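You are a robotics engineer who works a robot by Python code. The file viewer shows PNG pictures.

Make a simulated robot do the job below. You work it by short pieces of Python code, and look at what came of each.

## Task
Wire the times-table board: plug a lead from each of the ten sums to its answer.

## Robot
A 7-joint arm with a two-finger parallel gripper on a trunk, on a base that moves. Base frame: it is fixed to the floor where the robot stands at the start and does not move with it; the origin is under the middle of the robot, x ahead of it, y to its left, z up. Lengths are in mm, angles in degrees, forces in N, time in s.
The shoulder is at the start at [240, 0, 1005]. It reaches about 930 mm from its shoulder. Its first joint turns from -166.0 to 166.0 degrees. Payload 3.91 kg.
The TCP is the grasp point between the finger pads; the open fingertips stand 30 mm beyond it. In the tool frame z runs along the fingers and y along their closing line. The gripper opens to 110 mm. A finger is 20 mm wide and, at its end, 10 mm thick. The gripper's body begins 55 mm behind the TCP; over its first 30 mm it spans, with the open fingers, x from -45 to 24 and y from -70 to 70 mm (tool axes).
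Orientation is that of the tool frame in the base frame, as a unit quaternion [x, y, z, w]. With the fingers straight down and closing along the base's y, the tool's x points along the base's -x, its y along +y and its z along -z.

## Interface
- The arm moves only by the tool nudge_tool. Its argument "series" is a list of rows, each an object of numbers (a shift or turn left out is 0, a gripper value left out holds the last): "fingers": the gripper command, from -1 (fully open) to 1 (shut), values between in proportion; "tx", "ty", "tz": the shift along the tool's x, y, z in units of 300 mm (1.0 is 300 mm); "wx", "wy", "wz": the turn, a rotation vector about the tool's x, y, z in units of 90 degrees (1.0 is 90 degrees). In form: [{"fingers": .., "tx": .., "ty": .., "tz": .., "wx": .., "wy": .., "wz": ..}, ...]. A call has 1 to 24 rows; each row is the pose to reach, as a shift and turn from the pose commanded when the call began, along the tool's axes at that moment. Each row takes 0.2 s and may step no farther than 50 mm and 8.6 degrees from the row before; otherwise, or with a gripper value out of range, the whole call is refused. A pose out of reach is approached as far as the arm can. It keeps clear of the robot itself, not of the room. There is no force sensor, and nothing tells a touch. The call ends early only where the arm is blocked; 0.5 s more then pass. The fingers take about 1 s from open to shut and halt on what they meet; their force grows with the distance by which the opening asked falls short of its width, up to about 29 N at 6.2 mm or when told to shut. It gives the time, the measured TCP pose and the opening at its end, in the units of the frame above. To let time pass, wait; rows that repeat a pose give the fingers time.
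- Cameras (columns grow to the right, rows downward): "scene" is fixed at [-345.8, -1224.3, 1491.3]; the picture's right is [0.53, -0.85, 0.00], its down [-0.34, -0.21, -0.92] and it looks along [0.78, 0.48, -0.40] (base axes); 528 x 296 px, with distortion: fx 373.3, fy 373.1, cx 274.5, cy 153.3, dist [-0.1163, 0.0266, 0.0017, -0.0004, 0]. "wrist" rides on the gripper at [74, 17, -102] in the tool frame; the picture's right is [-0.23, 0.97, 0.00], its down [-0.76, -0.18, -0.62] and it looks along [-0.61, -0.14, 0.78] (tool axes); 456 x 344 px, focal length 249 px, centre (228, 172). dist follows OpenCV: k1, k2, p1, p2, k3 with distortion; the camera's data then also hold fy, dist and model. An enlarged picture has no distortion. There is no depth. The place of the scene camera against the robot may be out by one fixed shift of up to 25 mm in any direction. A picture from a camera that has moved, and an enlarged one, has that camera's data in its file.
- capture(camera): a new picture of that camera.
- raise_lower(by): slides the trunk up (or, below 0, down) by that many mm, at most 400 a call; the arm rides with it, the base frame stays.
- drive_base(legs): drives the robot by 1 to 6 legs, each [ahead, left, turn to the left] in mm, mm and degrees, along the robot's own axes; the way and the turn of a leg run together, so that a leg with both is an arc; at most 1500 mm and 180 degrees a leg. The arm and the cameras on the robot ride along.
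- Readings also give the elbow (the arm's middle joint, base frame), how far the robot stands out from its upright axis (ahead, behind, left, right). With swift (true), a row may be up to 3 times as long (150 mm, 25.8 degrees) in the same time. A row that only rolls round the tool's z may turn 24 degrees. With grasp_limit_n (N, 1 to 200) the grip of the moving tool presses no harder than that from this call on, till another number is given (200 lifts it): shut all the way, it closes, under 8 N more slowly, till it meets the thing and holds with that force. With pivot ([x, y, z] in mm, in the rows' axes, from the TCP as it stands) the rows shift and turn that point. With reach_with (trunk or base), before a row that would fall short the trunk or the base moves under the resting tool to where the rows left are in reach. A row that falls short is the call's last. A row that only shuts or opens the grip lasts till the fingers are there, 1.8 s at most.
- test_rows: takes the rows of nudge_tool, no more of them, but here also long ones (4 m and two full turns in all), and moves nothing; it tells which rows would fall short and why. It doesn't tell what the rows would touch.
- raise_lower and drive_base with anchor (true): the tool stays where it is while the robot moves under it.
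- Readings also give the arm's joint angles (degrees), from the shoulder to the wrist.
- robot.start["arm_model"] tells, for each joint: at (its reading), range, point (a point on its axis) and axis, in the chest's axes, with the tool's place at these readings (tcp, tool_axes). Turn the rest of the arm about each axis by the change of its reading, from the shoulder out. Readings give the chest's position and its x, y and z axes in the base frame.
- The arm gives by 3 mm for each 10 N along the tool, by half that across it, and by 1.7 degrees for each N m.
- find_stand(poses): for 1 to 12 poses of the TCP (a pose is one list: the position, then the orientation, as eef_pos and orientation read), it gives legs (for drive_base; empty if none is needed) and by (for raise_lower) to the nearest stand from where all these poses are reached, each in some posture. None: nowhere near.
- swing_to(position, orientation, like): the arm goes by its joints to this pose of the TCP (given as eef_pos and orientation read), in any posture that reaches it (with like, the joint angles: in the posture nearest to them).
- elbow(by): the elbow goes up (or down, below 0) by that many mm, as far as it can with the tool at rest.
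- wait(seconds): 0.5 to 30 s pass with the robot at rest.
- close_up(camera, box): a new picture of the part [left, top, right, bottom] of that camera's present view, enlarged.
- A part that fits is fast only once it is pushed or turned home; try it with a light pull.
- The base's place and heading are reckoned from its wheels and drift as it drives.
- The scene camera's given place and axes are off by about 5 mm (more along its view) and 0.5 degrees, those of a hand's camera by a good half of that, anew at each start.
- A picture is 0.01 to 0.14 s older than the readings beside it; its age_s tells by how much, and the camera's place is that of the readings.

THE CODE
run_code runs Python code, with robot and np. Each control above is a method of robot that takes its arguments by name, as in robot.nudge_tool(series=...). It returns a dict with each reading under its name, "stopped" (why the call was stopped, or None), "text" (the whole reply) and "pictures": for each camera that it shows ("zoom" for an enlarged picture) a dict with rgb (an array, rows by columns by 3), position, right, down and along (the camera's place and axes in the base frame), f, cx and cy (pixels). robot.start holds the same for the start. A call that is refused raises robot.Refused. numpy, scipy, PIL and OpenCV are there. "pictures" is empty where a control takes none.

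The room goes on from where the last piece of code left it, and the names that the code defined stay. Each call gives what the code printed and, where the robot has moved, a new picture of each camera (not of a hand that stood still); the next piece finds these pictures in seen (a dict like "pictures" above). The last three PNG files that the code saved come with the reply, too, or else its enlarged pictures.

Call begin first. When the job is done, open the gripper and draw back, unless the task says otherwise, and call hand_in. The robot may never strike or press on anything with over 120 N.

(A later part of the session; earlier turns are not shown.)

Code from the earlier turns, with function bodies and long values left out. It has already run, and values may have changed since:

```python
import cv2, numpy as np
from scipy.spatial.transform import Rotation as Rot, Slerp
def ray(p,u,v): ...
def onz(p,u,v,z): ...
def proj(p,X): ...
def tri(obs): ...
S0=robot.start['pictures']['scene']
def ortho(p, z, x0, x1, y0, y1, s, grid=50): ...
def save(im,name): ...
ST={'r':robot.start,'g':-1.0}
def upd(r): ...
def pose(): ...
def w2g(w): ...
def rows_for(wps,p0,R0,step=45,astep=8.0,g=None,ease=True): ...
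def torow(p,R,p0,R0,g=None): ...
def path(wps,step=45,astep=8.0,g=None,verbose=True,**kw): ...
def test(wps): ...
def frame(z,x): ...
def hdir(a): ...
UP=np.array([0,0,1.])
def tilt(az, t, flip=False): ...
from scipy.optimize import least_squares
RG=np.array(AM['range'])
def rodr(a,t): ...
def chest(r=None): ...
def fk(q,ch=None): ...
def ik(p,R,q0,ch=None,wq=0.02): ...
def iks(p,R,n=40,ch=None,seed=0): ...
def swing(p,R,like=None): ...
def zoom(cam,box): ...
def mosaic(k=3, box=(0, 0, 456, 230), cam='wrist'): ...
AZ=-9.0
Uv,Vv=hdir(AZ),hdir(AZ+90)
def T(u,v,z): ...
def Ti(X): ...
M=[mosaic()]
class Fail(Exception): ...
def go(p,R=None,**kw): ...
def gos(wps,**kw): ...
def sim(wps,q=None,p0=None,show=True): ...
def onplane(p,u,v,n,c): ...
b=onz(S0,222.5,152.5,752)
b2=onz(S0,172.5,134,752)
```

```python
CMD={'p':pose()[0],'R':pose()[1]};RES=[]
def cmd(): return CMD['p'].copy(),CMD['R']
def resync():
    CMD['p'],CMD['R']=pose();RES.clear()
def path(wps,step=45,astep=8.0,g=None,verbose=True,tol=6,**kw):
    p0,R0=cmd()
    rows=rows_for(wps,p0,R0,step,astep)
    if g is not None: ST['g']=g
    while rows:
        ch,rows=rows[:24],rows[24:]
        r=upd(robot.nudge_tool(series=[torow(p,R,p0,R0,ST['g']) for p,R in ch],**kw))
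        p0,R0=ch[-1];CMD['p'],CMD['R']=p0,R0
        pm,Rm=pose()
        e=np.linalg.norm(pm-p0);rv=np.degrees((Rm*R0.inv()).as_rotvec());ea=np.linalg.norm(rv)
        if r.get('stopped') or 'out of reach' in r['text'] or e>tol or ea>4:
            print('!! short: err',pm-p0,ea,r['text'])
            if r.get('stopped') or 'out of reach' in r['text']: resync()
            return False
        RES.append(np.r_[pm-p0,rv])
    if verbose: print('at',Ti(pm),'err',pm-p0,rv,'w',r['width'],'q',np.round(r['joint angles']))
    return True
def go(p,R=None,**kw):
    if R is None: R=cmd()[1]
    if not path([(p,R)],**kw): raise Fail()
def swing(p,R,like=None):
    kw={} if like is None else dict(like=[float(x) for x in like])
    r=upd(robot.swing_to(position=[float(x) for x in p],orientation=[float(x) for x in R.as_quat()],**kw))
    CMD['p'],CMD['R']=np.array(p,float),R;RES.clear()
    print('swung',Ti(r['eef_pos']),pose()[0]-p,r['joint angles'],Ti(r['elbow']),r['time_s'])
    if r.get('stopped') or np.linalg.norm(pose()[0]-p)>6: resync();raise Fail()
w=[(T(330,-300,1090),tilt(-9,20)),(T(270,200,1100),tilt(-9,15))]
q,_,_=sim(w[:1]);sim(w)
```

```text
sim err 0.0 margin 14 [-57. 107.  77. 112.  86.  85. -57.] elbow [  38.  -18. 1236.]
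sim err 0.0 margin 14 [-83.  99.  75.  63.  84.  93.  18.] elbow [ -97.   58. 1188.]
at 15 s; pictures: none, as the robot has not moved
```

```python
gos(w[:1]);M.append(mosaic())
gos(w[1:]);M.append(mosaic());save(M[-1]['rgb'],'a.png')
go(T(280,250,1100),tilt(-9,28));M.append(mosaic());save(M[-1]['rgb'],'b.png')
print(np.array(RES))
```

```text
at [ 326.17 -299.49 1088.1 ] err [-3.7   1.11 -1.9 ] [-0.14  0.03 -0.11] w 110.1 q [-58. 107.  77. 113.  86.  84. -57.]
at [ 267.43  201.19 1097.1 ] err [-2.36  1.58 -2.9 ] [-0.04  0.13 -0.27] w 110.1 q [-83.  99.  76.  63.  83.  93.  18.]
at [ 279.7   249.61 1100.8 ] err [-0.36 -0.34  0.8 ] [-0.04  0.27 -0.23] w 110.1 q [-84.  96.  72.  57.  83.  84.  26.]
[[-3.7   1.11 -1.9  -0.14  0.03 -0.11]
 [-2.36  1.58 -2.9  -0.04  0.13 -0.27]
 [-0.36 -0.34  0.8  -0.04  0.27 -0.23]]
at 21 s; pictures: scene, wrist, a.png, b.png
```

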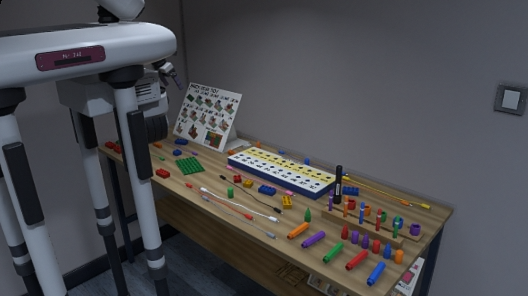

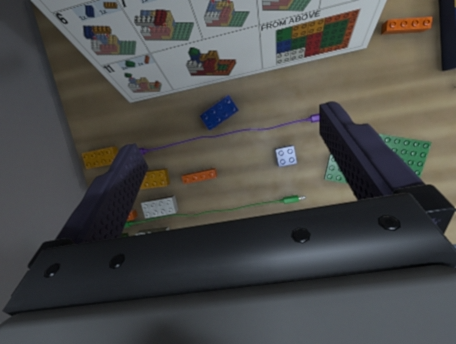

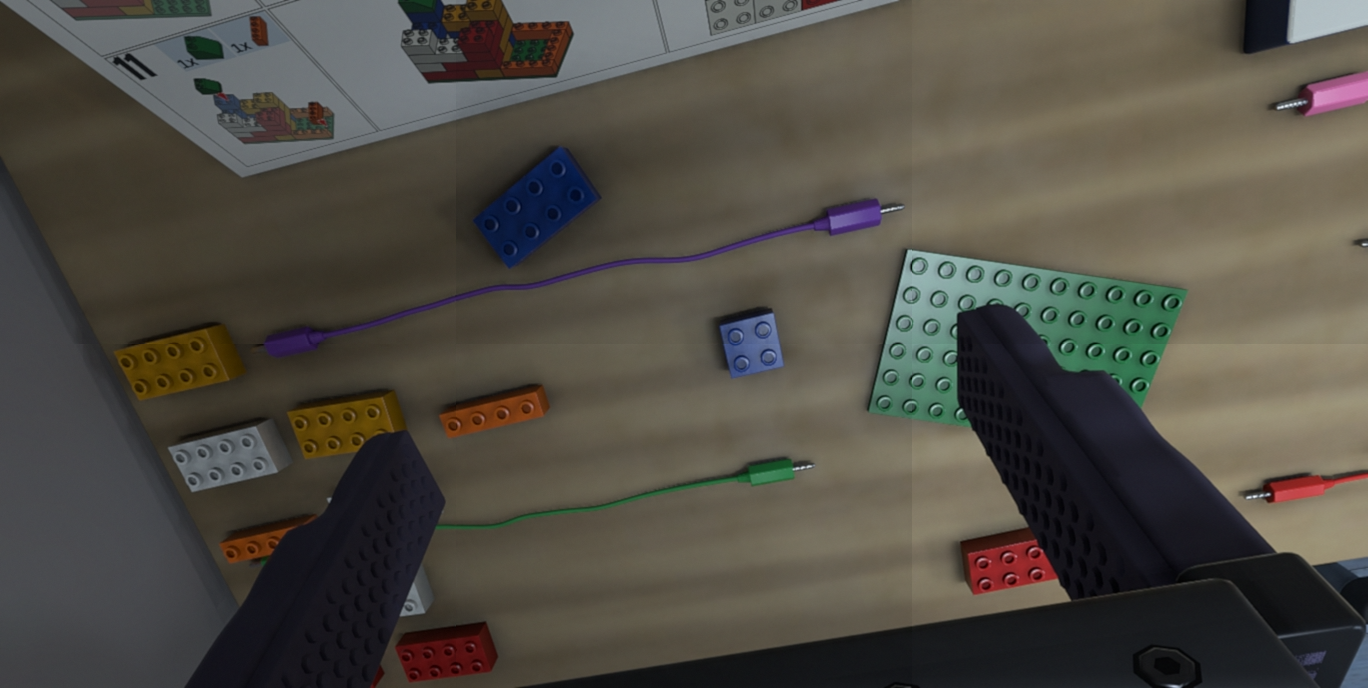

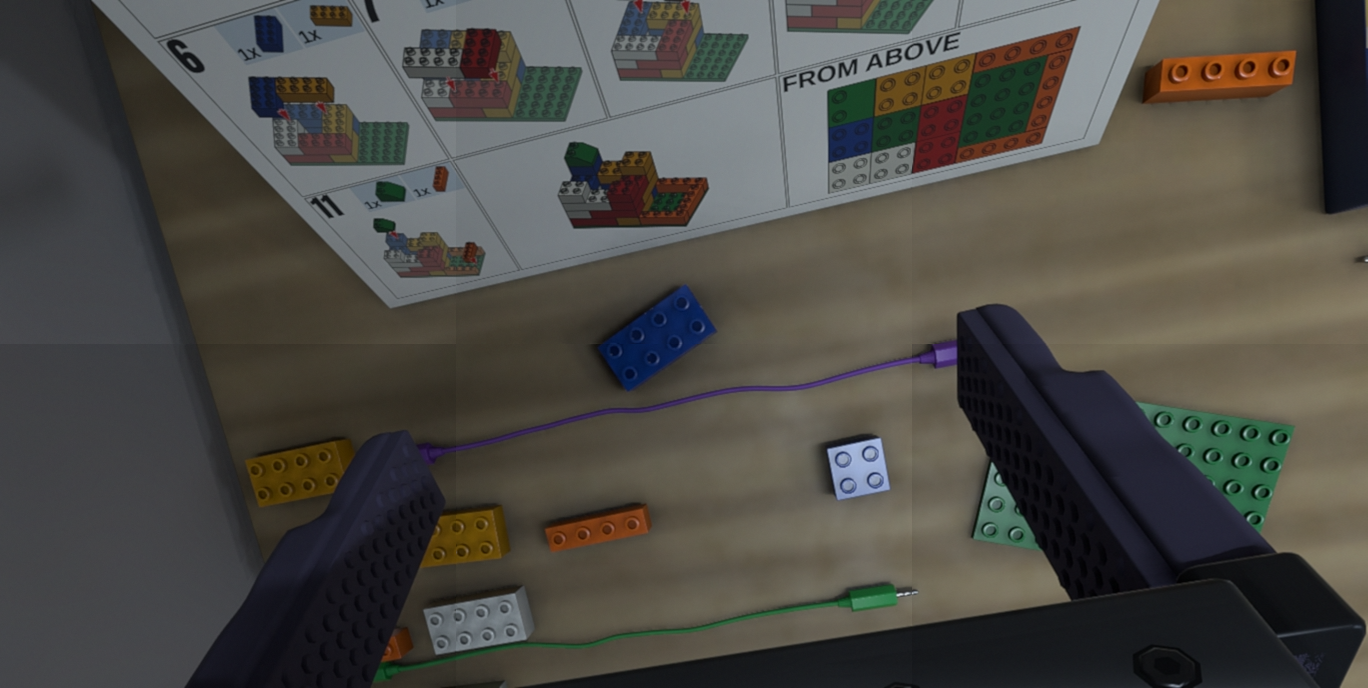

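```python
def orthoT(p,z,u0,u1,v0,v1,s,mask=None):
    us=u1-np.arange(int((u1-u0)*s))/s;vs=v1-np.arange(int((v1-v0)*s))/s
    V,U=np.meshgrid(vs,us)
    P=(U.ravel()[:,None]+552.8)*Uv+V.ravel()[:,None]*Vv+UP*z-np.array(p['position'])
    c=np.stack([P@p['right'],P@p['down'],P@p['along']],1)
    u=p['cx']+p['f']*c[:,0]/c[:,2];v=p['cy']+p['f']*c[:,1]/c[:,2]
    u[c[:,2]<=0]=-10
    u=u.reshape(U.shape).astype(np.float32);v=v.reshape(U.shape).astype(np.float32)
    im=cv2.remap(np.ascontiguousarray(p['rgb']),u,v,cv2.INTER_CUBIC)
    mk=np.ones(p['rgb'].shape[:2],np.uint8) if mask is None else mask
    m=cv2.remap(mk,u,v,cv2.INTER_NEAREST)>0
    w=(-P[:,2]/np.linalg.norm(P,axis=1)).reshape(U.shape)*m
    return im,w
def gridT(im,u0,u1,v0,v1,s,grid=50):
    for gu in np.arange(np.ceil(u0/grid)*grid,u1,grid):
        r_=int((u1-gu)*s);cv2.putText(im,str(int(gu)),(2,r_+4),0,0.4,(255,255,0),1)
        for gv in np.arange(np.ceil(v0/grid)*grid,v1,grid):
            cv2.drawMarker(im,(int((v1-gv)*s),r_),(0,255,255),cv2.MARKER_CROSS,5,1)
    for gv in np.arange(np.ceil(v0/grid)*grid,v1,grid):
        cv2.putText(im,str(int(gv)),(int((v1-gv)*s)-15,12),0,0.4,(255,255,0),1)
    return im
GM=np.ones((688,1368),np.uint8)
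cv2.fillPoly(GM,[np.array([[180,688],[265,540],[355,432],[412,425],[450,500],[385,688]]),np.array([[952,305],[1010,298],[1065,362],[1110,366],[1275,545],[1368,560],[1368,688],[490,688],[1060,592],[952,405]])],0)
def mapT(views,z,u0,u1,v0,v1,s,grid=50,mask=GM):
    acc=None
    for p in views:
        im,w=orthoT(p,z,u0,u1,v0,v1,s,mask if (mask is not None and mask.shape==p['rgb'].shape[:2]) else None)
        if acc is None: acc=im*(w>0)[...,None].astype(np.uint8);W=w
        else:
            m=w>W;acc[m]=im[m];W=np.maximum(W,w)
    return gridT(acc,u0,u1,v0,v1,s,grid) if grid else acc
save(mapT(M,758,-20,630,-1020,0,1.4),'a.png');save(mapT(M,758,-20,630,-300,640,1.4),'b.png')
```

```text
at 21 s; pictures: a.png, b.png
```

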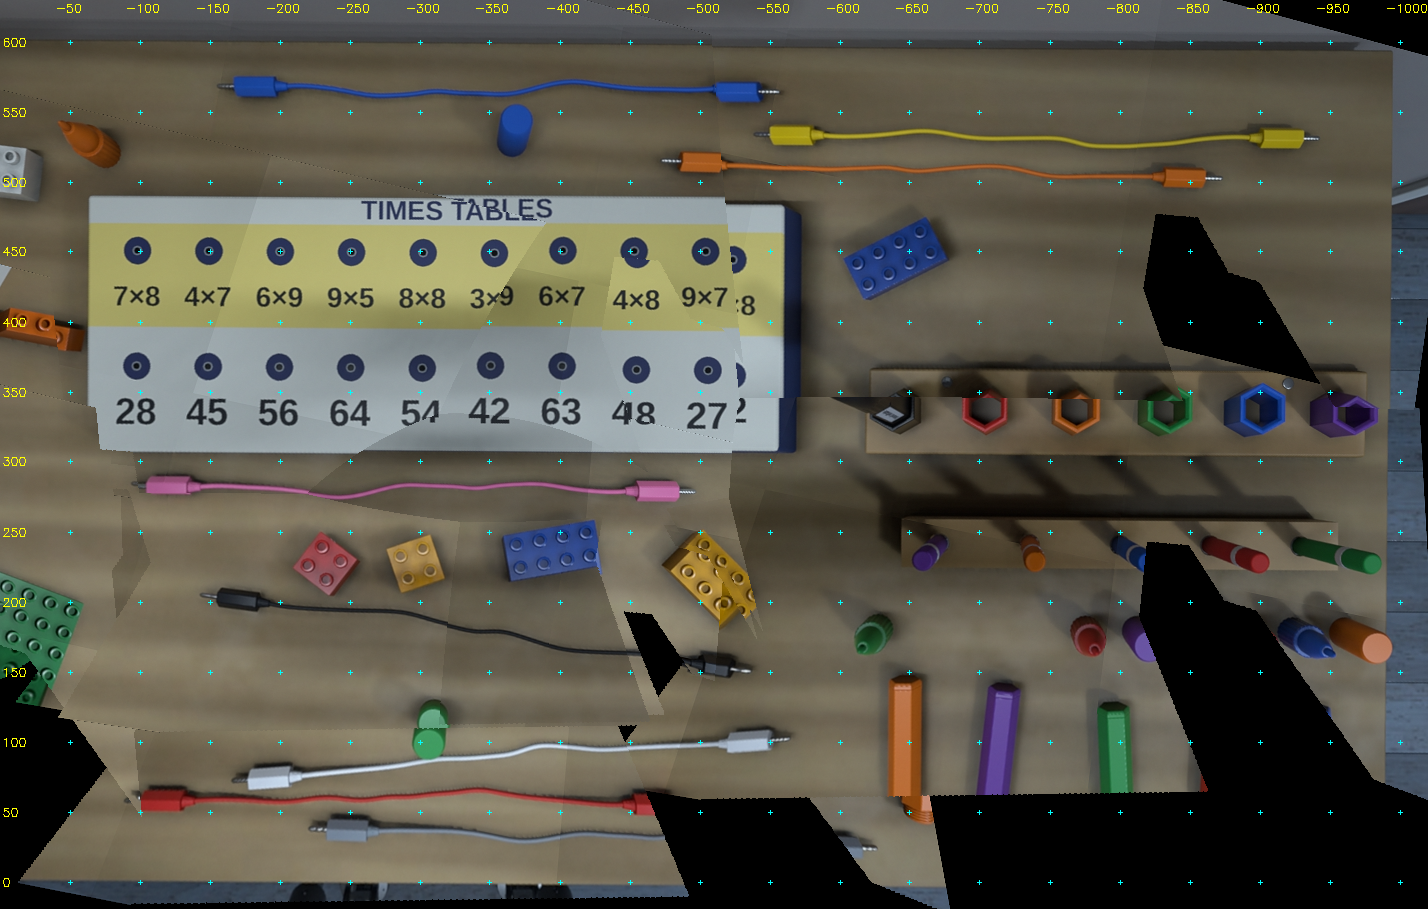

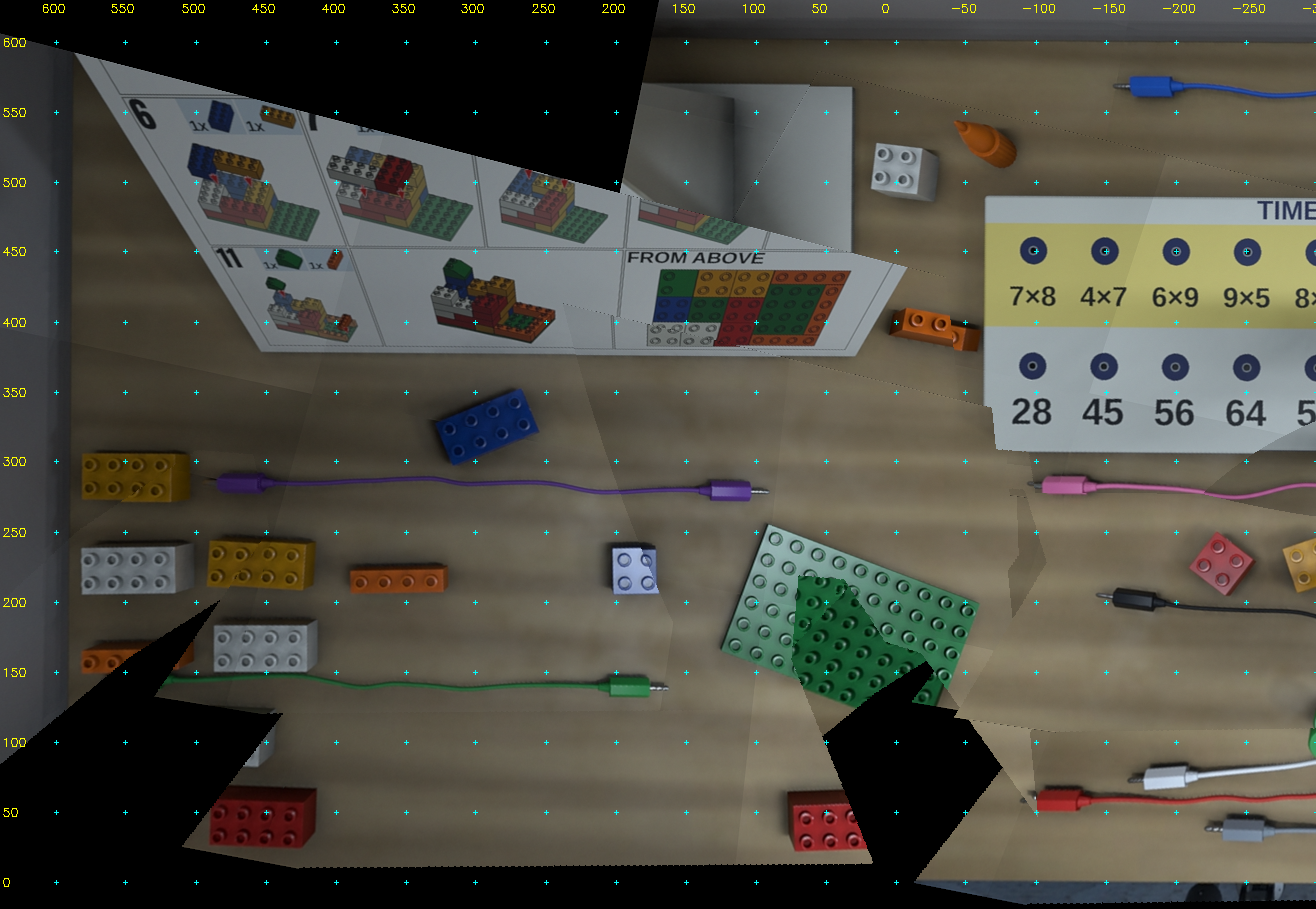

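```python
def tl(a,t,flip=False): return tilt(AZ+a,t,flip)   # a: table azimuth (0=+u, 90=+v)
c,C=chest();ch2=(c+[0,0,35],C)
print('shoulder',Ti(fk(ST['r']['joint angles'])[2][1]))
cases={'P_R pink':(T(280,-450,785),tl(-90,45)),'P_L pink':(T(280,-140,785),tl(90,45)),'P_R grey':(T(25,-570,785),tl(-90,45)),
'I_R c0':(T(445,-135,830),tl(90,45,True)),'I_R c9':(T(445,-560,830),tl(90,45,True)),'I_F c0':(T(345,-112,830),tl(0,45,True)),'I_F c9':(T(345,-537,830),tl(0,45,True)),
'I_L c9':(T(445,-515,830),tl(-90,45,True)),'P_F':(T(190,-300,785),tl(180,45)),'hang':(T(250,-300,1230),tl(60,45,True))}
for k,(p,R) in cases.items():
    print(k)
    s=[a for a in iks(p,R,24,ch2) if a[1][1]>0]
    s.sort(key=lambda a:-a[2][2]-8*min(a[0],15))
    for m,q,e in s[:4]: print('   ',round(m),q.round(),Ti(e).round())
```

```text
shoulder [-172.55 -289.48 1123.1 ]
P_R pink
    18 [ -41.   93.  128.  102. -146.  -22.  -99.] [ 117.  -72. 1154.]
    17 [  46.   92. -127.  102. -119.   93.  155.] [  98. -529. 1148.]
    2 [-27. 105. 145. 102. -30.  21. 132.] [ 151. -143. 1226.]
    0 [-26. 106. 147. 102. -34.  22. 136.] [ 153. -150. 1231.]
P_L pink
    11 [  37.   99. -136.  102.   -6.   20. -105.] [ 130. -485. 1191.]
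    18 [  43.   92. -128.  102.  146.  -23.   99.] [ 111. -515. 1152.]
    7 [  34.  102. -140.  102.   11.   20. -118.] [ 139. -467. 1209.]
    0 [ -28.  106.  147.  102.  102.   74. -163.] [ 146. -135. 1231.]
P_R grey
    0 [  -9.  102.  147.  137. -156.   33. -108.] [ 184. -247. 1202.]
    9 [  96.   88. -137.  137. -155.   99.  147.] [-185. -649. 1121.]
    8 [-39.  76. 132. 137. 156.  34. -34.] [ 111.  -94. 1048.]
    10 [-44.  70. 130. 137. -31. -38. 158.] [  80.  -77. 1011.]
I_R c0
    27 [  29.   89. -120.   65.  -24.   47.   92.] [ 159. -433. 1135.]
    1 [ -19.  101.  146.   65.  -91.  -75. -135.] [ 173. -191. 1196.]
    43 [  33.   79. -104.   65.  -48.   54.  103.] [ 143. -448. 1082.]
    15 [ -34.   79.  103.   65.  -48. -100. -126.] [ 138. -121. 1080.]
I_R c9
I_F c0
    33 [-84.  78. 111. 114. -34. -42. -54.] [-105.   56. 1073.]
    33 [  38.   64. -103.  114.   17.  -82.   83.] [ 102. -459.  995.]
    3 [  37.   68. -105.  114. -161.   81.  -94.] [ 112. -461. 1016.]
    29 [ 41.  46. -92. 114.   7. -86.  64.] [  45. -431.  906.]
I_F c9
    21 [ -11.   99.  126.  107.  -38.  -67. -120.] [ 185. -248. 1192.]
    24 [  81.   96. -123.  107.   33.  -24.   69.] [ -83. -640. 1175.]
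    0 [  6. 114. 147. 107. 135.  53.  41.] [ 165. -340. 1276.]
    0 [   6.  114.  147.  107.  -45.  -53. -139.] [ 165. -340. 1276.]
I_L c9
    28 [-21.  88. 119.  64.  26.  44. -97.] [ 174. -188. 1130.]
    7 [-13.  98. 140.  64.  -8.  42. -79.] [ 183. -229. 1181.]
    20 [ -22.   85.  113.   64. -144.  -46.   78.] [ 169. -180. 1111.]
    0 [  25.  100. -147.   64.  -92.   71.  -50.] [ 162. -423. 1193.]
P_F
    23 [  44.   86. -120.   91.  -63.   92. -139.] [ 108. -514. 1113.]
    0 [-23. 104. 147.  91.  34.  73. 154.] [ 161. -162. 1216.]
    0 [-23. 104. 147.  91.  34.  73. 154.] [ 161. -162. 1216.]
    0 [ -23.  104.  147.   91. -146.  -73.  -26.] [ 161. -163. 1216.]
hang
    0 [ 92. 124. -73. 118. -25.  50. 140.] [-148. -583. 1368.]
    0 [ 92. 124. -73. 118. -25.  50. 140.] [-148. -583. 1368.]
    17 [ 60.  74. -39. 118. 103. -98.  -3.] [  28. -582. 1085.]
    0 [ 72.  86. -51. 118. -67.  82. 172.] [ -31. -622. 1154.]
at 21 s; pictures: none, as the robot has not moved
```

```python
def test(wps):
    p0,R0=cmd();rows=[]
    # split big turns so that the way is unambiguous
    pts=rows_for(wps,p0,R0,4000,60)
    r=robot.test_rows(series=[torow(np.array(p,float),R,p0,R0) for p,R in pts]);print(len(pts),r['text']);return r
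go(T(300,-250,1100),tl(0,20))
r=upd(robot.raise_lower(by=30));CMD['p']=CMD['p']+[0,0,30];print(r['text'])
r=test([(T(330,-300,1050),tl(-90,45)),(T(330,-300,1000),tl(-90,0)),(T(400,-330,950),tl(90,45,True)),(T(330,-300,950),tl(0,45,True))])
print(r.keys())
```

```text
at [ 295.3  -250.31 1099.  ] err [-4.69  0.43 -1.  ] [ 0.03 -0.21  0.16] w 110.1 q [-68. 107.  73. 118.  84.  84. -53.]
time_s: 25.0
eef_pos: [798.7, -379.7, 1128.2]
orientation: [0.982, -0.077, 0.174, 0.014]
width: 110.1
joint angles: [-67.8, 106.7, 73.2, 117.5, 83.4, 84.2, -52.9]
elbow: [533.7, -69.3, 1266.4]
trunk travel left (down, up): [-669.0, 14.0]
robot x, y, heading: [86.2, -310.6, -8.5]
stands out: [764.0, 340.0, 375.0, 340.0]
chest position: [229.8, -331.1, 1153.3]
chest axes: [[0.9888, -0.1489, 0.0004], [0.1489, 0.9888, 0.0001], [-0.0004, 0.0, 1.0]]
6 would fall short: row 6 (row 6: joint 5, 7 at its end (1 is at the shoulder); short by 2.0 mm and 21.0 degrees; another posture of the arm reaches the last pose; with reach_with the robot looks for a place from which the rows are in reach)
dict_keys(['stopped', 'text', 'would fall short', 'pictures'])
at 25 s; pictures: scene, wrist
```

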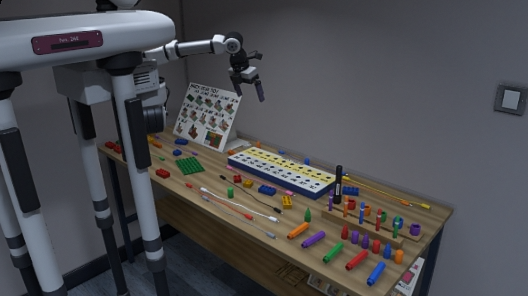

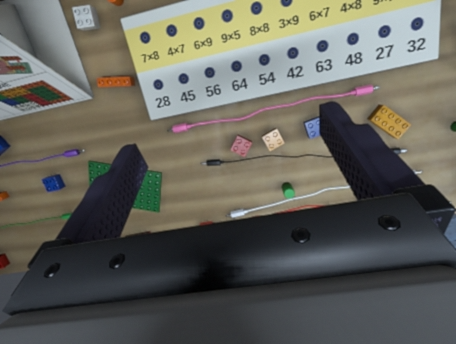

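```python
q=np.array(ST['r']['joint angles']);qf=q.copy();qf[4]-=180;qf[5]*=-1;qf[6]+=180
p1,R1=T(280,-300,1080),tl(90,15)
qf[6]=30
q1,e=ik(p1,R1,qf);print(q1,e,Ti(fk(q1)[2][3]))
seq=[(T(200,-190,900),tl(90,45)),(T(200,-190,785),tl(90,45)),(T(180,-330,1000),tl(90,45)),(T(160,-480,1230),tl(90,30)),(T(160,-480,1230),tl(-90,45,True)),(T(445,-515,880),tl(-90,45,True)),(T(445,-515,830),tl(-90,45,True)),(T(300,-400,1000),tl(-90,0,True)),(T(190,-450,900),tl(180,45)),(T(190,-450,785),tl(180,45)),(T(300,-450,920),tl(180,0)),(T(345,-450,830),tl(0,45,True)),(T(300,-300,1000),tl(135,0)),(T(445,-100,830),tl(-55,45,True))]
q=q1;pp=(p1,R1)
for w_ in seq:
    q,_,_=sim([w_],q,pp);pp=w_
```

```text
[ -49.01  110.64   85.65  109.12 -103.36 -100.2    30.54] 0.004606817719757081 [  71.02  -57.98 1282.91]
sim err 0.0 margin 13 [ -48.  106.  118.  126.  -76. -102.   14.] elbow [  84.  -49. 1234.]
sim err 0.0 margin 14 [-42.  93. 130. 117. -65. -98.  10.] elbow [ 109.  -65. 1153.]
sim err 0.0 margin 0 [ -32.  109.  102.  124.  -98. -115.    2.] elbow [ 134. -136. 1262.]
sim err 33.0 margin 0 [ -24.  124.   75.  106. -124. -115.    4.] elbow [ 107. -200. 1362.]
sim err 10.9 margin 0 [ -47.   89.   51.  123. -119.  -77.    6.] elbow [  91.  -44. 1171.]
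sim err 0.0 margin 25 [ -26.   67.   75.   68. -100.  -67.   59.] elbow [ 141. -174. 1019.]
sim err 0.0 margin 49 [-24.  63.  77.  64. -99. -65.  64.] elbow [ 135. -185.  998.]
sim err 0.0 margin 20 [-40.  92.  84. 106. -94. -95.  24.] elbow [ 124.  -86. 1171.]
sim err 0.0 margin 11 [ -29.   85.  102.   94. -125.  -99.  -64.] elbow [ 155. -145. 1118.]
sim err 0.0 margin 18 [ -26.   77.  109.   85. -117.  -93.  -57.] elbow [ 152. -166. 1059.]
sim err 0.0 margin 24 [-32.  97. 100. 104. -94. -79. -70.] elbow [ 147. -129. 1190.]
sim err 0.0 margin 27 [ -32.   88.  117.  115.  -28.  -71. -105.] elbow [ 147. -126. 1125.]
sim err 0.0 margin 14 [ -53.  110.   97.  109. -107.  -78.   -8.] elbow [  58.  -40. 1272.]
sim err 0.0 margin 18 [ -64.   70.   89.   65. -112.  -59.   67.] elbow [   5.   -1. 1032.]
at 25 s; pictures: none, as the robot has not moved
```

```python
swing(T(280,-300,1130),tl(90,15),like=q1)
CAL=[]
def calshot(k=2,box=(0,0,456,172)):
    m=mosaic(k,box);m['cmd']=cmd();CAL.append(m);return m
go(T(400,-230,1000),tl(90,15));save(calshot()['rgb'],'a.png')
go(T(400,-300,950),tl(90,-20));save(calshot()['rgb'],'b.png')
go(T(400,-300,930),tl(-90,45,True));save(calshot()['rgb'],'c.png')
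print(np.array(RES))
```

```text
swung [ 280.79 -299.99 1130.7 ] [ 0.78 -0.11  0.7 ] [-49.3, 114.1, 81.5, 105.9, -107.5, -103.7, 32.8] [  63.03  -64.86 1307.5 ] 30.1
at [ 400.33 -230.74 1001.6 ] err [ 0.21 -0.78  1.6 ] [-0.15  0.19  0.19] w 110.1 q [-43. 102.  97.  86. -92. -94.  49.]
at [ 401.23 -302.28  950.4 ] err [ 0.86 -2.44  0.4 ] [-0.12 -0.26 -0.01] w 110.1 q [ -48.   85.   87.   86. -101.  -81.   54.]
at [ 398.39 -300.3   928.7 ] err [-1.64 -0.04 -1.3 ] [-0.14 -0.15 -0.07] w 110.1 q [ -53.   72.   81.   81. -112.  -77.   68.]
[[ 0.21 -0.78  1.6  -0.15  0.19  0.19]
 [ 0.86 -2.44  0.4  -0.12 -0.26 -0.01]
 [-1.64 -0.04 -1.3  -0.14 -0.15 -0.07]]
at 34 s; pictures: scene, wrist, a.png, b.png, c.png
```

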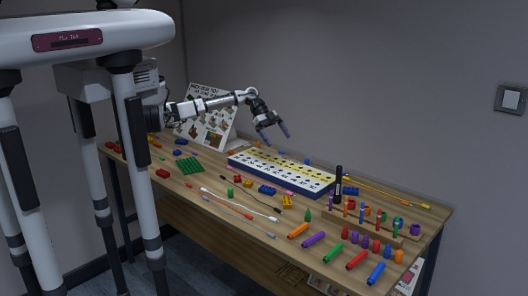

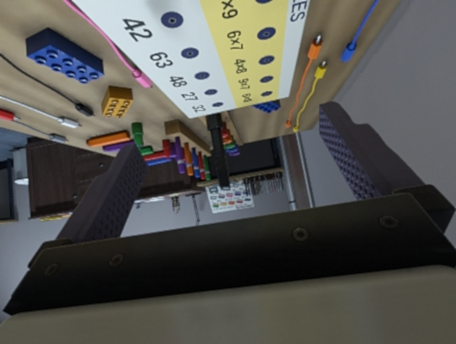

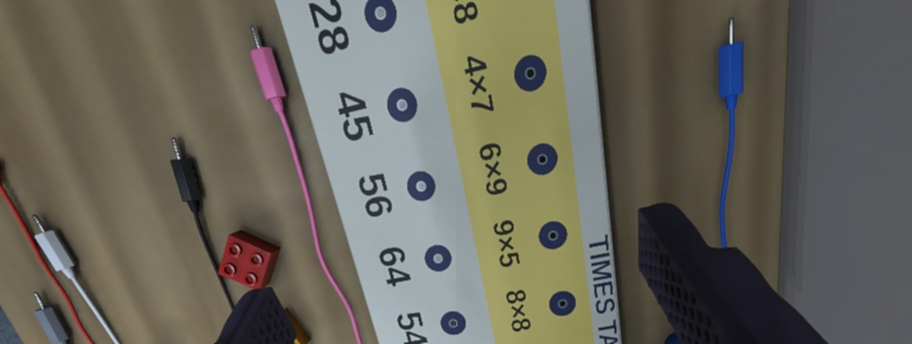

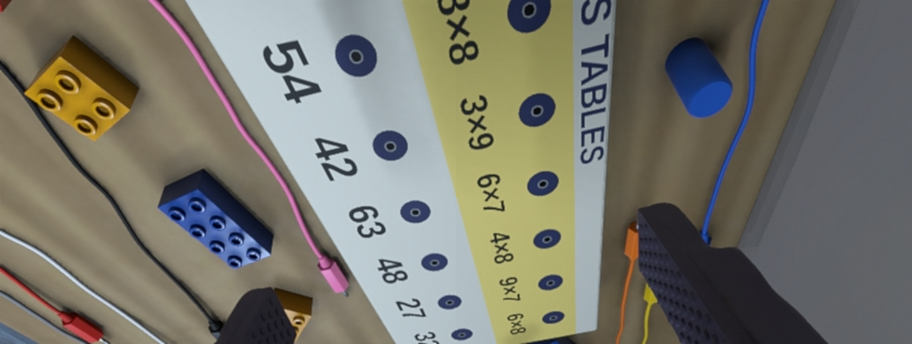

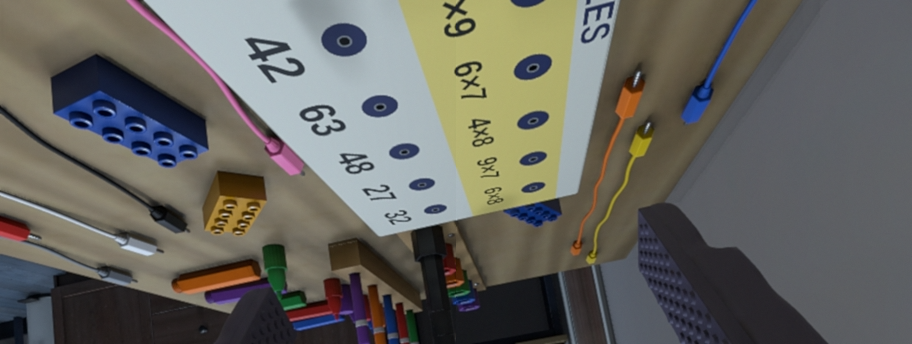

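```python
views=[(T(400,-230,890),tl(-90,45,True)),(T(440,-330,880),tl(-70,40,True)),(T(380,-330,900),tl(-45,35,True)),(T(350,-300,930),tl(-10,20,True)),(T(340,-330,950),tl(0,-10,True)),
(T(380,-330,940),tl(150,25)),(T(400,-380,900),tl(120,35)),(T(400,-330,870),tl(90,45)),(T(400,-200,870),tl(90,40)),(T(380,-300,950),tl(60,35)),(T(400,-450,950),tl(80,25))]
q=None;pp=None
for w_ in views:
    q,_,_=sim([w_],q,pp);pp=w_
r=test(views)
```

```text
sim err 0.0 margin 34 [ -56.   70.   81.   72. -112.  -81.   79.] elbow [  43.  -28. 1037.]
sim err 0.0 margin 41 [-50.  71.  86.  82. -98. -61.  46.] elbow [  69.  -50. 1041.]
sim err 0.0 margin 39 [-60.  74.  92. 108. -73. -58.  -2.] elbow [  26.   -7. 1058.]
sim err 0.0 margin 34 [-57.  81.  89. 113. -68. -80. -46.] elbow [  48.  -12. 1103.]
sim err 0.0 margin 14 [ -41.   85.   86.   92.  -93. -101.  -51.] elbow [ 117.  -79. 1127.]
sim err 0.0 margin 2 [ -26.   87.   91.   68.  -93. -113.  -13.] elbow [ 163. -161. 1139.]
sim err 0.0 margin 1 [ -11.   87.  101.   57.  -84. -113.   16.] elbow [ 185. -255. 1131.]
sim err 0.0 margin 3 [ -17.   90.  112.   73.  -71. -107.   34.] elbow [ 179. -218. 1141.]
sim err 0.0 margin 10 [-34.  93. 113.  82. -69. -98.  41.] elbow [ 142. -116. 1159.]
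sim err 0.0 margin 18 [-36. 101. 105. 102. -69. -93.  54.] elbow [ 132. -110. 1218.]
sim err 0.0 margin 13 [ -13.   95.   99.   76.  -81. -102.   39.] elbow [ 183. -239. 1181.]
11 every row is in reach
at 34 s; pictures: scene, wrist
```

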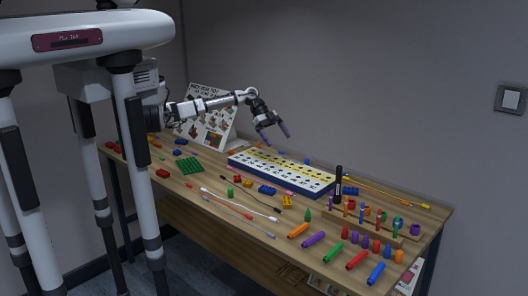

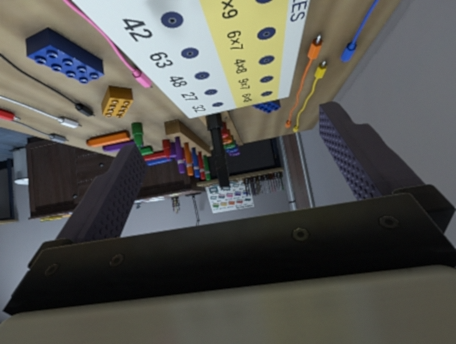

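```python
for w_ in views:
    go(*w_);calshot()
print(np.array(RES).mean(0),np.array(RES).std(0))
```

```text
at [ 401.48 -230.35  890.4 ] err [ 1.41 -0.58  0.4 ] [-0.14 -0.15 -0.07] w 110.1 q [ -56.   70.   82.   73. -113.  -81.   79.]
at [ 440.28 -330.82  879.8 ] err [ 0.15 -0.85 -0.2 ] [-0.33  0.12  0.09] w 110.1 q [ -50.   72.   87.   83. -100.  -60.   46.]
at [ 379.01 -330.7   900.7 ] err [-1.09 -0.54  0.7 ] [-0.03 -0.11  0.14] w 110.1 q [-60.  79.  95. 108. -75. -54.  -5.]
at [ 349.67 -298.9   931.7 ] err [-0.15  1.14  1.7 ] [ 0.16 -0.23 -0.02] w 110.1 q [-57.  87.  93. 113. -71. -75. -48.]
at [ 339.15 -331.55  950.  ] err [-1.08 -1.4   0.  ] [-0.08 -0.09  0.25] w 110.1 q [-42.  89.  91.  92. -96. -96. -51.]
at [ 378.57 -329.25  941.6 ] err [-1.29  0.96  1.6 ] [ 0.02  0.23 -0.11] w 110.1 q [ -26.   94.  102.   68. -103. -105.  -11.]
at [ 398.36 -378.77  899.  ] err [-1.42  1.47 -1.  ] [ 0.11 -0.05  0.09] w 110.1 q [  -9.   93.  113.   57.  -96. -106.   15.]
at [ 399.83 -329.84  868.4 ] err [-0.15  0.19 -1.6 ] [ 0.17  0.17 -0.15] w 110.1 q [ -13.   94.  122.   73.  -80. -100.   32.]
at [ 399.93 -201.34  872.8 ] err [-0.28 -1.31  2.8 ] [ 0.05 -0.06 -0.08] w 110.1 q [-30.  98. 122.  81. -77. -90.  38.]
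at [ 380.48 -300.4   950.9 ] err [ 0.41 -0.47  0.9 ] [ 0.08 -0.06  0.09] w 110.1 q [-32. 108. 114. 102. -76. -85.  50.]
at [ 400.59 -451.01  950.3 ] err [ 0.43 -1.09  0.3 ] [-0.09 -0.06  0.14] w 110.1 q [-12. 100. 108.  76. -89. -95.  38.]
[-0.26 -0.41  0.45 -0.03 -0.04  0.04] [0.89 1.04 1.2  0.14 0.15 0.12]
at 48 s; pictures: scene, wrist, 134_zoom.png, 136_zoom.png, 137_zoom.png
```

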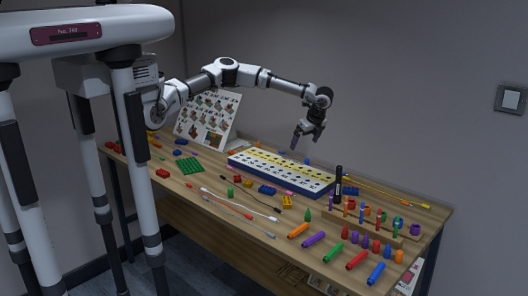

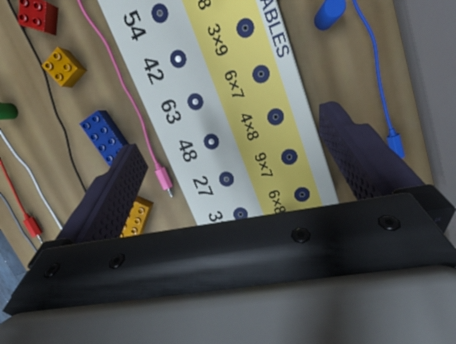

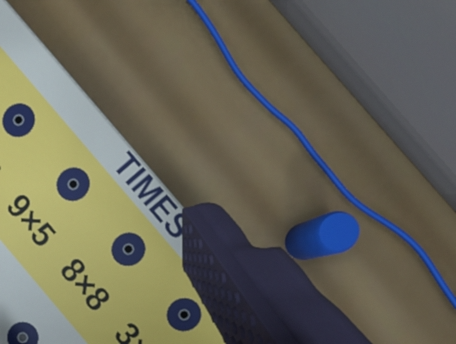

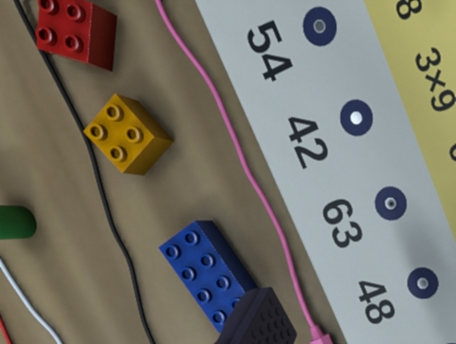

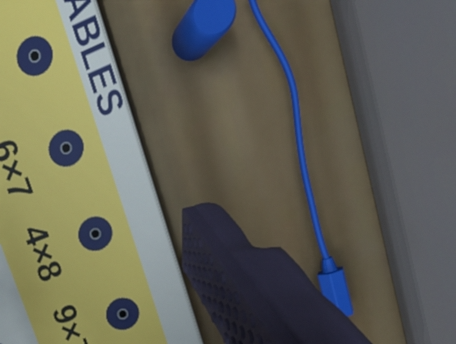

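```python
BP=dict(u=445.,v=-112.,z=791.,yaw=0.,pitch=47.2,row=79.)
def sock(r,c,B=None):
    B=B or BP;a=np.radians(B['yaw'])
    du,dv=-r*B['row'],-c*B['pitch']
    return T(B['u']+du*np.cos(a)-dv*np.sin(a),B['v']+du*np.sin(a)+dv*np.cos(a),B['z'])
def find_disc(p,X,mask=None,rad=20,s=8,dbg=False):
    t=Ti(X)
    im,w=orthoT(p,t[2],t[0]-rad,t[0]+rad,t[1]-rad,t[1]+rad,s,mask)
    f=im.astype(np.float32);g=f[...,0]*0.5+f[...,1]*0.5
    valid=w>0
    if valid.mean()<0.5: return None
    hi=np.percentile(g[valid],75);lo=np.percentile(g[valid],6)
    if hi-lo<25: return None
    th=(hi+lo)/2
    m=((g<th)&valid).astype(np.uint8)
    cs,_=cv2.findContours(m,cv2.RETR_EXTERNAL,cv2.CHAIN_APPROX_NONE)
    best=None
    for c in cs:
        A=cv2.contourArea(c)/s/s
        if not 200<A<400: continue
        c=c[:,0].astype(float)
        if c.min()<2 or c.max()>2*rad*s-3: continue
        if cv2.erode(valid.astype(np.uint8),np.ones((7,7)))[c[:,1].astype(int),c[:,0].astype(int)].min()==0: continue
        (cx,cy),(a,b),_=cv2.fitEllipse(c.astype(np.float32))
        if max(a,b)/min(a,b)>1.25 or abs(A*s*s/(np.pi*a*b/4)-1)>0.03: continue
        best=(T(t[0]+rad-cy/s,t[1]+rad-cx/s,t[2]),a/s,b/s)
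    return best
def gmask(p):
    k=p['f']/249.3
    m=np.ones(p['rgb'].shape[:2],np.uint8)
    return m
OBS=[]
for i,p in enumerate(CAL+M[:7]):
    n=0
    for r_ in (0,1):
        for c_ in range(10):
            X=sock(r_,c_)
            if (X-p['position'])@p['along']<20: continue
            uv=proj(p,X)[0]
            if not(0<uv[0]<p['rgb'].shape[1] and 0<uv[1]<p['rgb'].shape[0]): continue
            d=find_disc(p,X)
            if d is None: continue
            OBS.append((i,r_,c_,proj(p,d[0])[0]));n+=1;last=d
    print(i,n,np.round(last[1:],1),Ti(last[0]))
ALL=CAL+M[:7]
for p in ALL[:4]:
    pt,Rt=p['tcp'];print(Rt.inv().apply(p['position']-pt),Rt.inv().apply(p['along'])*100,Rt.inv().apply(p['right'])*100)
```

```text
0 8 [17.7 17.8] [ 366.54 -308.48  791.  ]
1 2 [18.1 18.2] [ 365.91 -358.42  791.  ]
2 0 [18.1 18.2] [ 365.91 -358.42  791.  ]
3 0 [18.1 18.2] [ 365.91 -358.42  791.  ]
4 0 [18.1 18.2] [ 365.91 -358.42  791.  ]
5 0 [18.1 18.2] [ 365.91 -358.42  791.  ]
6 12 [17.9 18.2] [ 373.69 -452.36  791.  ]
7 8 [17.7 18. ] [ 369.96 -543.52  791.  ]
8 6 [17.9 18. ] [ 369.12 -353.27  791.  ]
9 5 [17.9 18. ] [ 368.04 -353.54  791.  ]
10 6 [18.1 18.2] [ 365.47 -305.    791.  ]
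11 4 [18.  18.3] [ 367.96 -165.81  791.  ]
12 9 [17.9 18.2] [ 365.29 -257.43  791.  ]
13 8 [17.9 18.1] [ 365.72 -447.33  791.  ]
14 16 [17.8 17.9] [ 366.72 -537.4   791.  ]
15 17 [17.8 17.9] [ 365.56 -538.29  791.  ]
16 16 [17.8 17.9] [ 366.44 -539.11  791.  ]
17 3 [18.  18.1] [ 367.15 -205.99  791.  ]
18 8 [17.8 17.9] [ 364.17 -534.99  791.  ]
19 10 [17.6 17.8] [ 365.15 -538.02  791.  ]
20 17 [17.9 18. ] [ 364.96 -538.77  791.  ]
[  72.12   16.57 -101.68] [-60.46 -14.34  78.35] [-22.95  97.33   0.09]
[  73.58   16.45 -101.66] [-60.64 -14.3   78.22] [-23.06  97.3   -0.09]
[  74.55   17.78 -103.11] [-60.92 -14.2   78.02] [-22.64  97.4    0.03]
[  73.81   17.6  -101.8 ] [-60.76 -14.32  78.12] [-22.77  97.38   0.12]
at 48 s; pictures: none, as the robot has not moved
```

```python
def camR(p): return Rot.from_matrix(np.stack([p['right'],p['down'],p['along']],1))
# nominal mount
ts=[p['cmd'][1].inv().apply(p['position']-p['cmd'][0]) for p in CAL];Rs=Rot.concatenate([p['cmd'][1].inv()*camR(p) for p in CAL])
print(np.mean(ts,0),np.std(ts,0));RC0=Rs.mean();print(np.degrees((RC0.inv()*Rs).as_rotvec()).std(0))
ts2=[p['tcp'][1].inv().apply(p['position']-p['tcp'][0]) for p in ALL];print(np.mean(ts2,0),np.std(ts2,0))
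TC0=np.mean(ts2,0);RC0=Rot.concatenate([p['tcp'][1].inv()*camR(p) for p in ALL]).mean()
HE=np.zeros(6)
def withpose(p,pos,R):
    o=dict(p);m=R.as_matrix();o.update(position=pos,right=m[:,0],down=m[:,1],along=m[:,2]);return o
def corr(p,he=None,src='cam'):
    he=HE if he is None else he
    if src=='cam' or src not in p: pos,R=np.array(p['position']),camR(p)
    else: pos,R=p[src][0]+p[src][1].apply(TC0),p[src][1]*RC0
    return withpose(p,pos+R.apply(he[:3]),R*Rot.from_rotvec(np.radians(he[3:6])))
keys=['u','v','z','yaw','pitch','row']
def ba(src,only=None):
    def f(x):
        B=dict(zip(keys,x[6:]));cs={};out=[]
        for i,r_,c_,uv in OBS:
            if only is not None and i not in only: continue
            if i not in cs: cs[i]=corr(ALL[i],x[:6],src)
            X=sock(r_,c_,B);out.append((proj(cs[i],X)[0]-uv)/cs[i]['f']*np.linalg.norm(X-cs[i]['position']))
        return np.array(out).ravel()
    s=least_squares(f,np.r_[HE,[BP[k] for k in keys]]);print(src,s.x,'rms',s.fun.std());return s.x
for src in ['cam','tcp','cmd']: x=ba(src,range(len(CAL)))
x=ba('cam')
```

```text
[  73.13   17.08 -102.43] [1.08 1.06 1.41]
[0.17 0.13 0.19]
[  73.19   17.4  -102.41] [0.93 0.93 0.72]
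cam [  -0.43   -2.49   -3.63   -0.18    0.21    0.06  445.4  -117.44  796.58   -0.38   46.92   75.9 ] rms 0.5993299444822838
tcp [  -0.99   -3.66   -4.96   -0.55    0.16   -0.1   444.57 -117.08  797.3    -0.24   47.02   75.97] rms 0.8247485362890586
cmd [   2.61   -4.38   -2.29   -0.35   -0.26    0.18  447.66 -116.47  793.69   -0.69   46.96   76.05] rms 0.6181170105124189
cam [   1.26   -3.02   -3.84   -0.2    -0.04    0.13  446.53 -116.53  795.38   -0.5    47.05   76.2 ] rms 0.7233638759966206
at 48 s; pictures: none, as the robot has not moved
```

```python
HE=x[:6].copy();BP=dict(zip(keys,x[6:]))
def detect(p,B=None,which=None,rad=20):
    out=[]
    for r_ in (0,1):
        for c_ in range(10):
            if which is not None and (r_,c_) not in which: continue
            X=sock(r_,c_,B)
            if (X-p['position'])@p['along']<20: continue
            uv=proj(p,X)[0]
            if not(0<uv[0]<p['rgb'].shape[1] and 0<uv[1]<p['rgb'].shape[0]): continue
            d=find_disc(p,X,rad=rad)
            if d is not None: out.append((r_,c_,proj(p,d[0])[0],d[0]))
    return out
def redetect():
    OBS.clear()
    for i,p in enumerate(ALL):
        o=detect(corr(p));print(len(o),end=' ')
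        OBS.extend([(i,a,b,uv) for a,b,uv,_ in o])
redetect()
def ba2():
    ids=sorted(set(o[0] for o in OBS));n=len(ids)
    grp={i:[o for o in OBS if o[0]==i] for i in ids}
    def f(x):
        B=dict(zip(keys,x[6:12]));out=[];off=x[12:18]
        for k,i in enumerate(ids):
            p=ALL[i];d=x[18+6*k:24+6*k]
            pos=p['position']+d[:3];R=Rot.from_rotvec(np.radians(d[3:]))*camR(p)   # true pose with nominal mount
            c=corr(withpose(p,pos,R),x[:6])
            X=np.array([sock(o[1],o[2],B) for o in grp[i]]);uv=np.array([o[3] for o in grp[i]])
            out.append(((proj(c,X)-uv)/0.3).ravel())
            out.append(d[:3]/1.0);out.append(d[3:]/0.15)
            if 'cmd' in p:
                Rt=R*RC0.inv();pt=pos-Rt.apply(TC0)
                out.append((pt-p['cmd'][0]-off[:3])/0.7);out.append((np.degrees((Rt*p['cmd'][1].inv()).as_rotvec())-off[3:])/0.12)
        out.append(off/np.r_[2,2,2,.3,.3,.3])
        return np.concatenate(out)
    s=least_squares(f,np.r_[HE,[BP[k] for k in keys],np.zeros(6+6*n)])
    cov=np.linalg.inv(s.jac.T@s.jac)
    print('\n',s.x[:18],'\n sd',np.sqrt(np.diag(cov))[:18],'rms',s.fun.std())
    for k,i in enumerate(ids):
        p=ALL[i];d=s.x[18+6*k:24+6*k]
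        if 'cmd' in p:
            pos=p['position']+d[:3];R=Rot.from_rotvec(np.radians(d[3:]))*camR(p);Rt=R*RC0.inv();pt=pos-Rt.apply(TC0)
            print(i,d,pt-p['cmd'][0],np.degrees((Rt*p['cmd'][1].inv()).as_rotvec()),pt-p['tcp'][0])
    return s.x
x=ba2()
```

```text
8 11 9 14 9 11 15 8 6 5 6 4 9 8 16 17 16 3 8 10 17 
 [   1.2    -3.13   -3.18   -0.11   -0.02    0.12  446.79 -116.71  795.38   -0.53   47.01   76.02   -0.24   -0.7     0.16   -0.05   -0.05    0.03] 
 sd [0.26 0.29 0.36 0.04 0.04 0.05 0.38 0.42 0.41 0.05 0.06 0.11 0.31 0.31 0.3  0.04 0.04 0.04] rms 0.4872214734529365
0 [-0.39  0.25 -0.28 -0.02 -0.09 -0.03] [-1.11 -0.91  0.22] [-0.02  0.13  0.04] [-1.32 -0.13 -1.38]
1 [-0.1   0.92  0.44  0.03  0.18  0.15] [-0.25 -1.24  0.01] [-0.11 -0.2  -0.02] [-1.11  1.2  -0.39]
2 [ 0.51 -1.31  0.43  0.15 -0.   -0.01] [-0.58  0.03 -1.28] [-0.13 -0.04 -0.08] [1.06 0.07 0.02]
3 [-0.38  0.36  0.17 -0.04  0.    0.08] [ 1.24 -0.29 -0.07] [-0.24 -0.09 -0.06] [-0.17  0.29 -0.47]
4 [-0.04 -0.15 -0.42  0.17 -0.03  0.04] [ 0.2  -2.2  -0.61] [-0.24  0.05  0.11] [ 0.05 -1.35 -0.41]
5 [ 0.51  0.51 -0.25  0.07  0.12 -0.01] [-0.91 -0.95  0.08] [ 0.01 -0.07  0.23] [ 0.18 -0.41 -0.62]
6 [ 0.31 -0.19  0.42  0.06  0.03  0.03] [-0.25 -0.54  1.03] [ 0.06 -0.22 -0.07] [-0.09 -1.68 -0.67]
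7 [ 1.08  0.1   0.54  0.   -0.05 -0.  ] [ 0.13 -0.59  0.73] [-0.1  -0.12  0.2 ] [1.21 0.81 0.73]
8 [-0.11 -1.24 -0.24 -0.06 -0.16  0.11] [-0.49 -0.77  0.84] [-0.07  0.09 -0.1 ] [ 0.8  -1.73 -0.76]
9 [-0.44 -0.19  0.84 -0.12 -0.02 -0.01] [-0.38  0.95 -1.04] [0.07 0.01 0.08] [ 1.05 -0.53 -0.04]
10 [ 0.8  -0.48 -1.16 -0.07  0.01  0.09] [-1.06  0.38 -0.42] [ 0.03 -0.02 -0.24] [-0.91  0.19  1.18]
11 [ 0.09  0.95 -0.55 -0.01  0.04  0.01] [ 0.31 -1.69  1.93] [ 0.04 -0.11 -0.04] [ 0.59 -0.38 -0.87]
12 [ 0.44 -0.16 -0.35 -0.05 -0.05 -0.05] [-0.07 -0.68  0.97] [ 0.08 -0.08  0.14] [-0.48 -0.21  0.07]
13 [-0.39  0.05  1.3  -0.03  0.06  0.01] [-0.16 -1.36 -0.15] [-0.06 -0.05  0.16] [-0.59 -0.27 -0.45]
at 48 s; pictures: none, as the robot has not moved
```

```python
HE=x[:6].copy();BP=dict(zip(keys,x[6:12]));OFF=x[12:18].copy()
RC=RC0*Rot.from_rotvec(np.radians(HE[3:]));TC=TC0+RC0.apply(HE[:3]);print('camera in tool',TC)
def fuse(p,usecmd=True):
    # best tool pose for a wrist picture
    Rc=camR(p)*RC0.inv();pc=np.array(p['position'])-Rc.apply(TC0)
    P=[pc];Rs=[Rc];w=[1/0.6**2];wr=[1/0.09**2]
    if 'tcp' in p: P.append(p['tcp'][0]);Rs.append(p['tcp'][1]);w.append(1/0.85**2);wr.append(1/0.15**2)
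    if usecmd and 'cmd' in p: P.append(p['cmd'][0]+OFF[:3]);Rs.append(p['cmd'][1]);w.append(1/0.9**2);wr.append(1/0.13**2)
    return np.average(P,0,w),Rot.concatenate(Rs).mean(wr)
def best(p,usecmd=True):
    pt,Rt=fuse(p,usecmd);o=withpose(p,pt+Rt.apply(TC),Rt*RC);o['tool']=(pt,Rt);return o
def intool(p):
    return withpose(p,TC,RC)
def shot(k=3,box=(0,0,456,230),usecmd=True):
    m=mosaic(k,box);m['cmd']=cmd();return best(m,usecmd)
def zshot(c,k=6,usecmd=True):
    w,h=456/k,344/k
    x0=float(np.clip(c[0]-w/2,0,456-w));y0=float(np.clip(c[1]-h/2,0,344-h))
    m=dict(zoom('wrist',[x0,y0,x0+w,y0+h]));m['tcp']=pose();m['cmd']=cmd();return best(m,usecmd)
def basecam():
    pt,Rt=cmd();return withpose(dict(f=249.3,cx=228.,cy=172.),pt+Rt.apply(TC),Rt*RC)
def look(X,k=4,**kw): return zshot(proj(basecam(),X)[0],k,**kw)
def up2(im,k=2): return cv2.resize(im,None,fx=k,fy=k,interpolation=cv2.INTER_CUBIC)
def mark(im,uv,col=(255,0,0),k=1,sz=10):
    for a in np.atleast_2d(uv):
        a=(a+0.5)*k-0.5
        if abs(a).max()<1e4: cv2.drawMarker(im,(int(round(a[0])),int(round(a[1]))),col,cv2.MARKER_CROSS,sz,1)
    return im
def grip(w,limit=None):
    ST['g']=w2g(w) if w>0 else 1.0
    kw={} if limit is None else dict(grasp_limit_n=limit)
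    r=upd(robot.nudge_tool(series=[dict(fingers=ST['g'])],**kw));print('width',r['width']);return r['width']
go(T(200,-200,900),tl(90,45));grip(36)
m1=shot();im=m1['rgb'].copy()
w=ST['r']['width']
pts=np.array([[sx*10,sy*w/2,z] for sx in(-1,1) for sy in (-1,1) for z in (30,0)])
mark(im,proj(intool(m1),pts));save(im,'a.png')
```

```text
camera in tool [  77.23   19.57 -102.95]
at [ 199.75 -199.33  898.7 ] err [-0.14  0.7  -1.3 ] [-0.26 -0.34 -0.1 ] w 110.1 q [-43. 108. 123. 125. -78. -97.  10.]
width 35.9
at 52 s; pictures: scene, wrist, a.png
```

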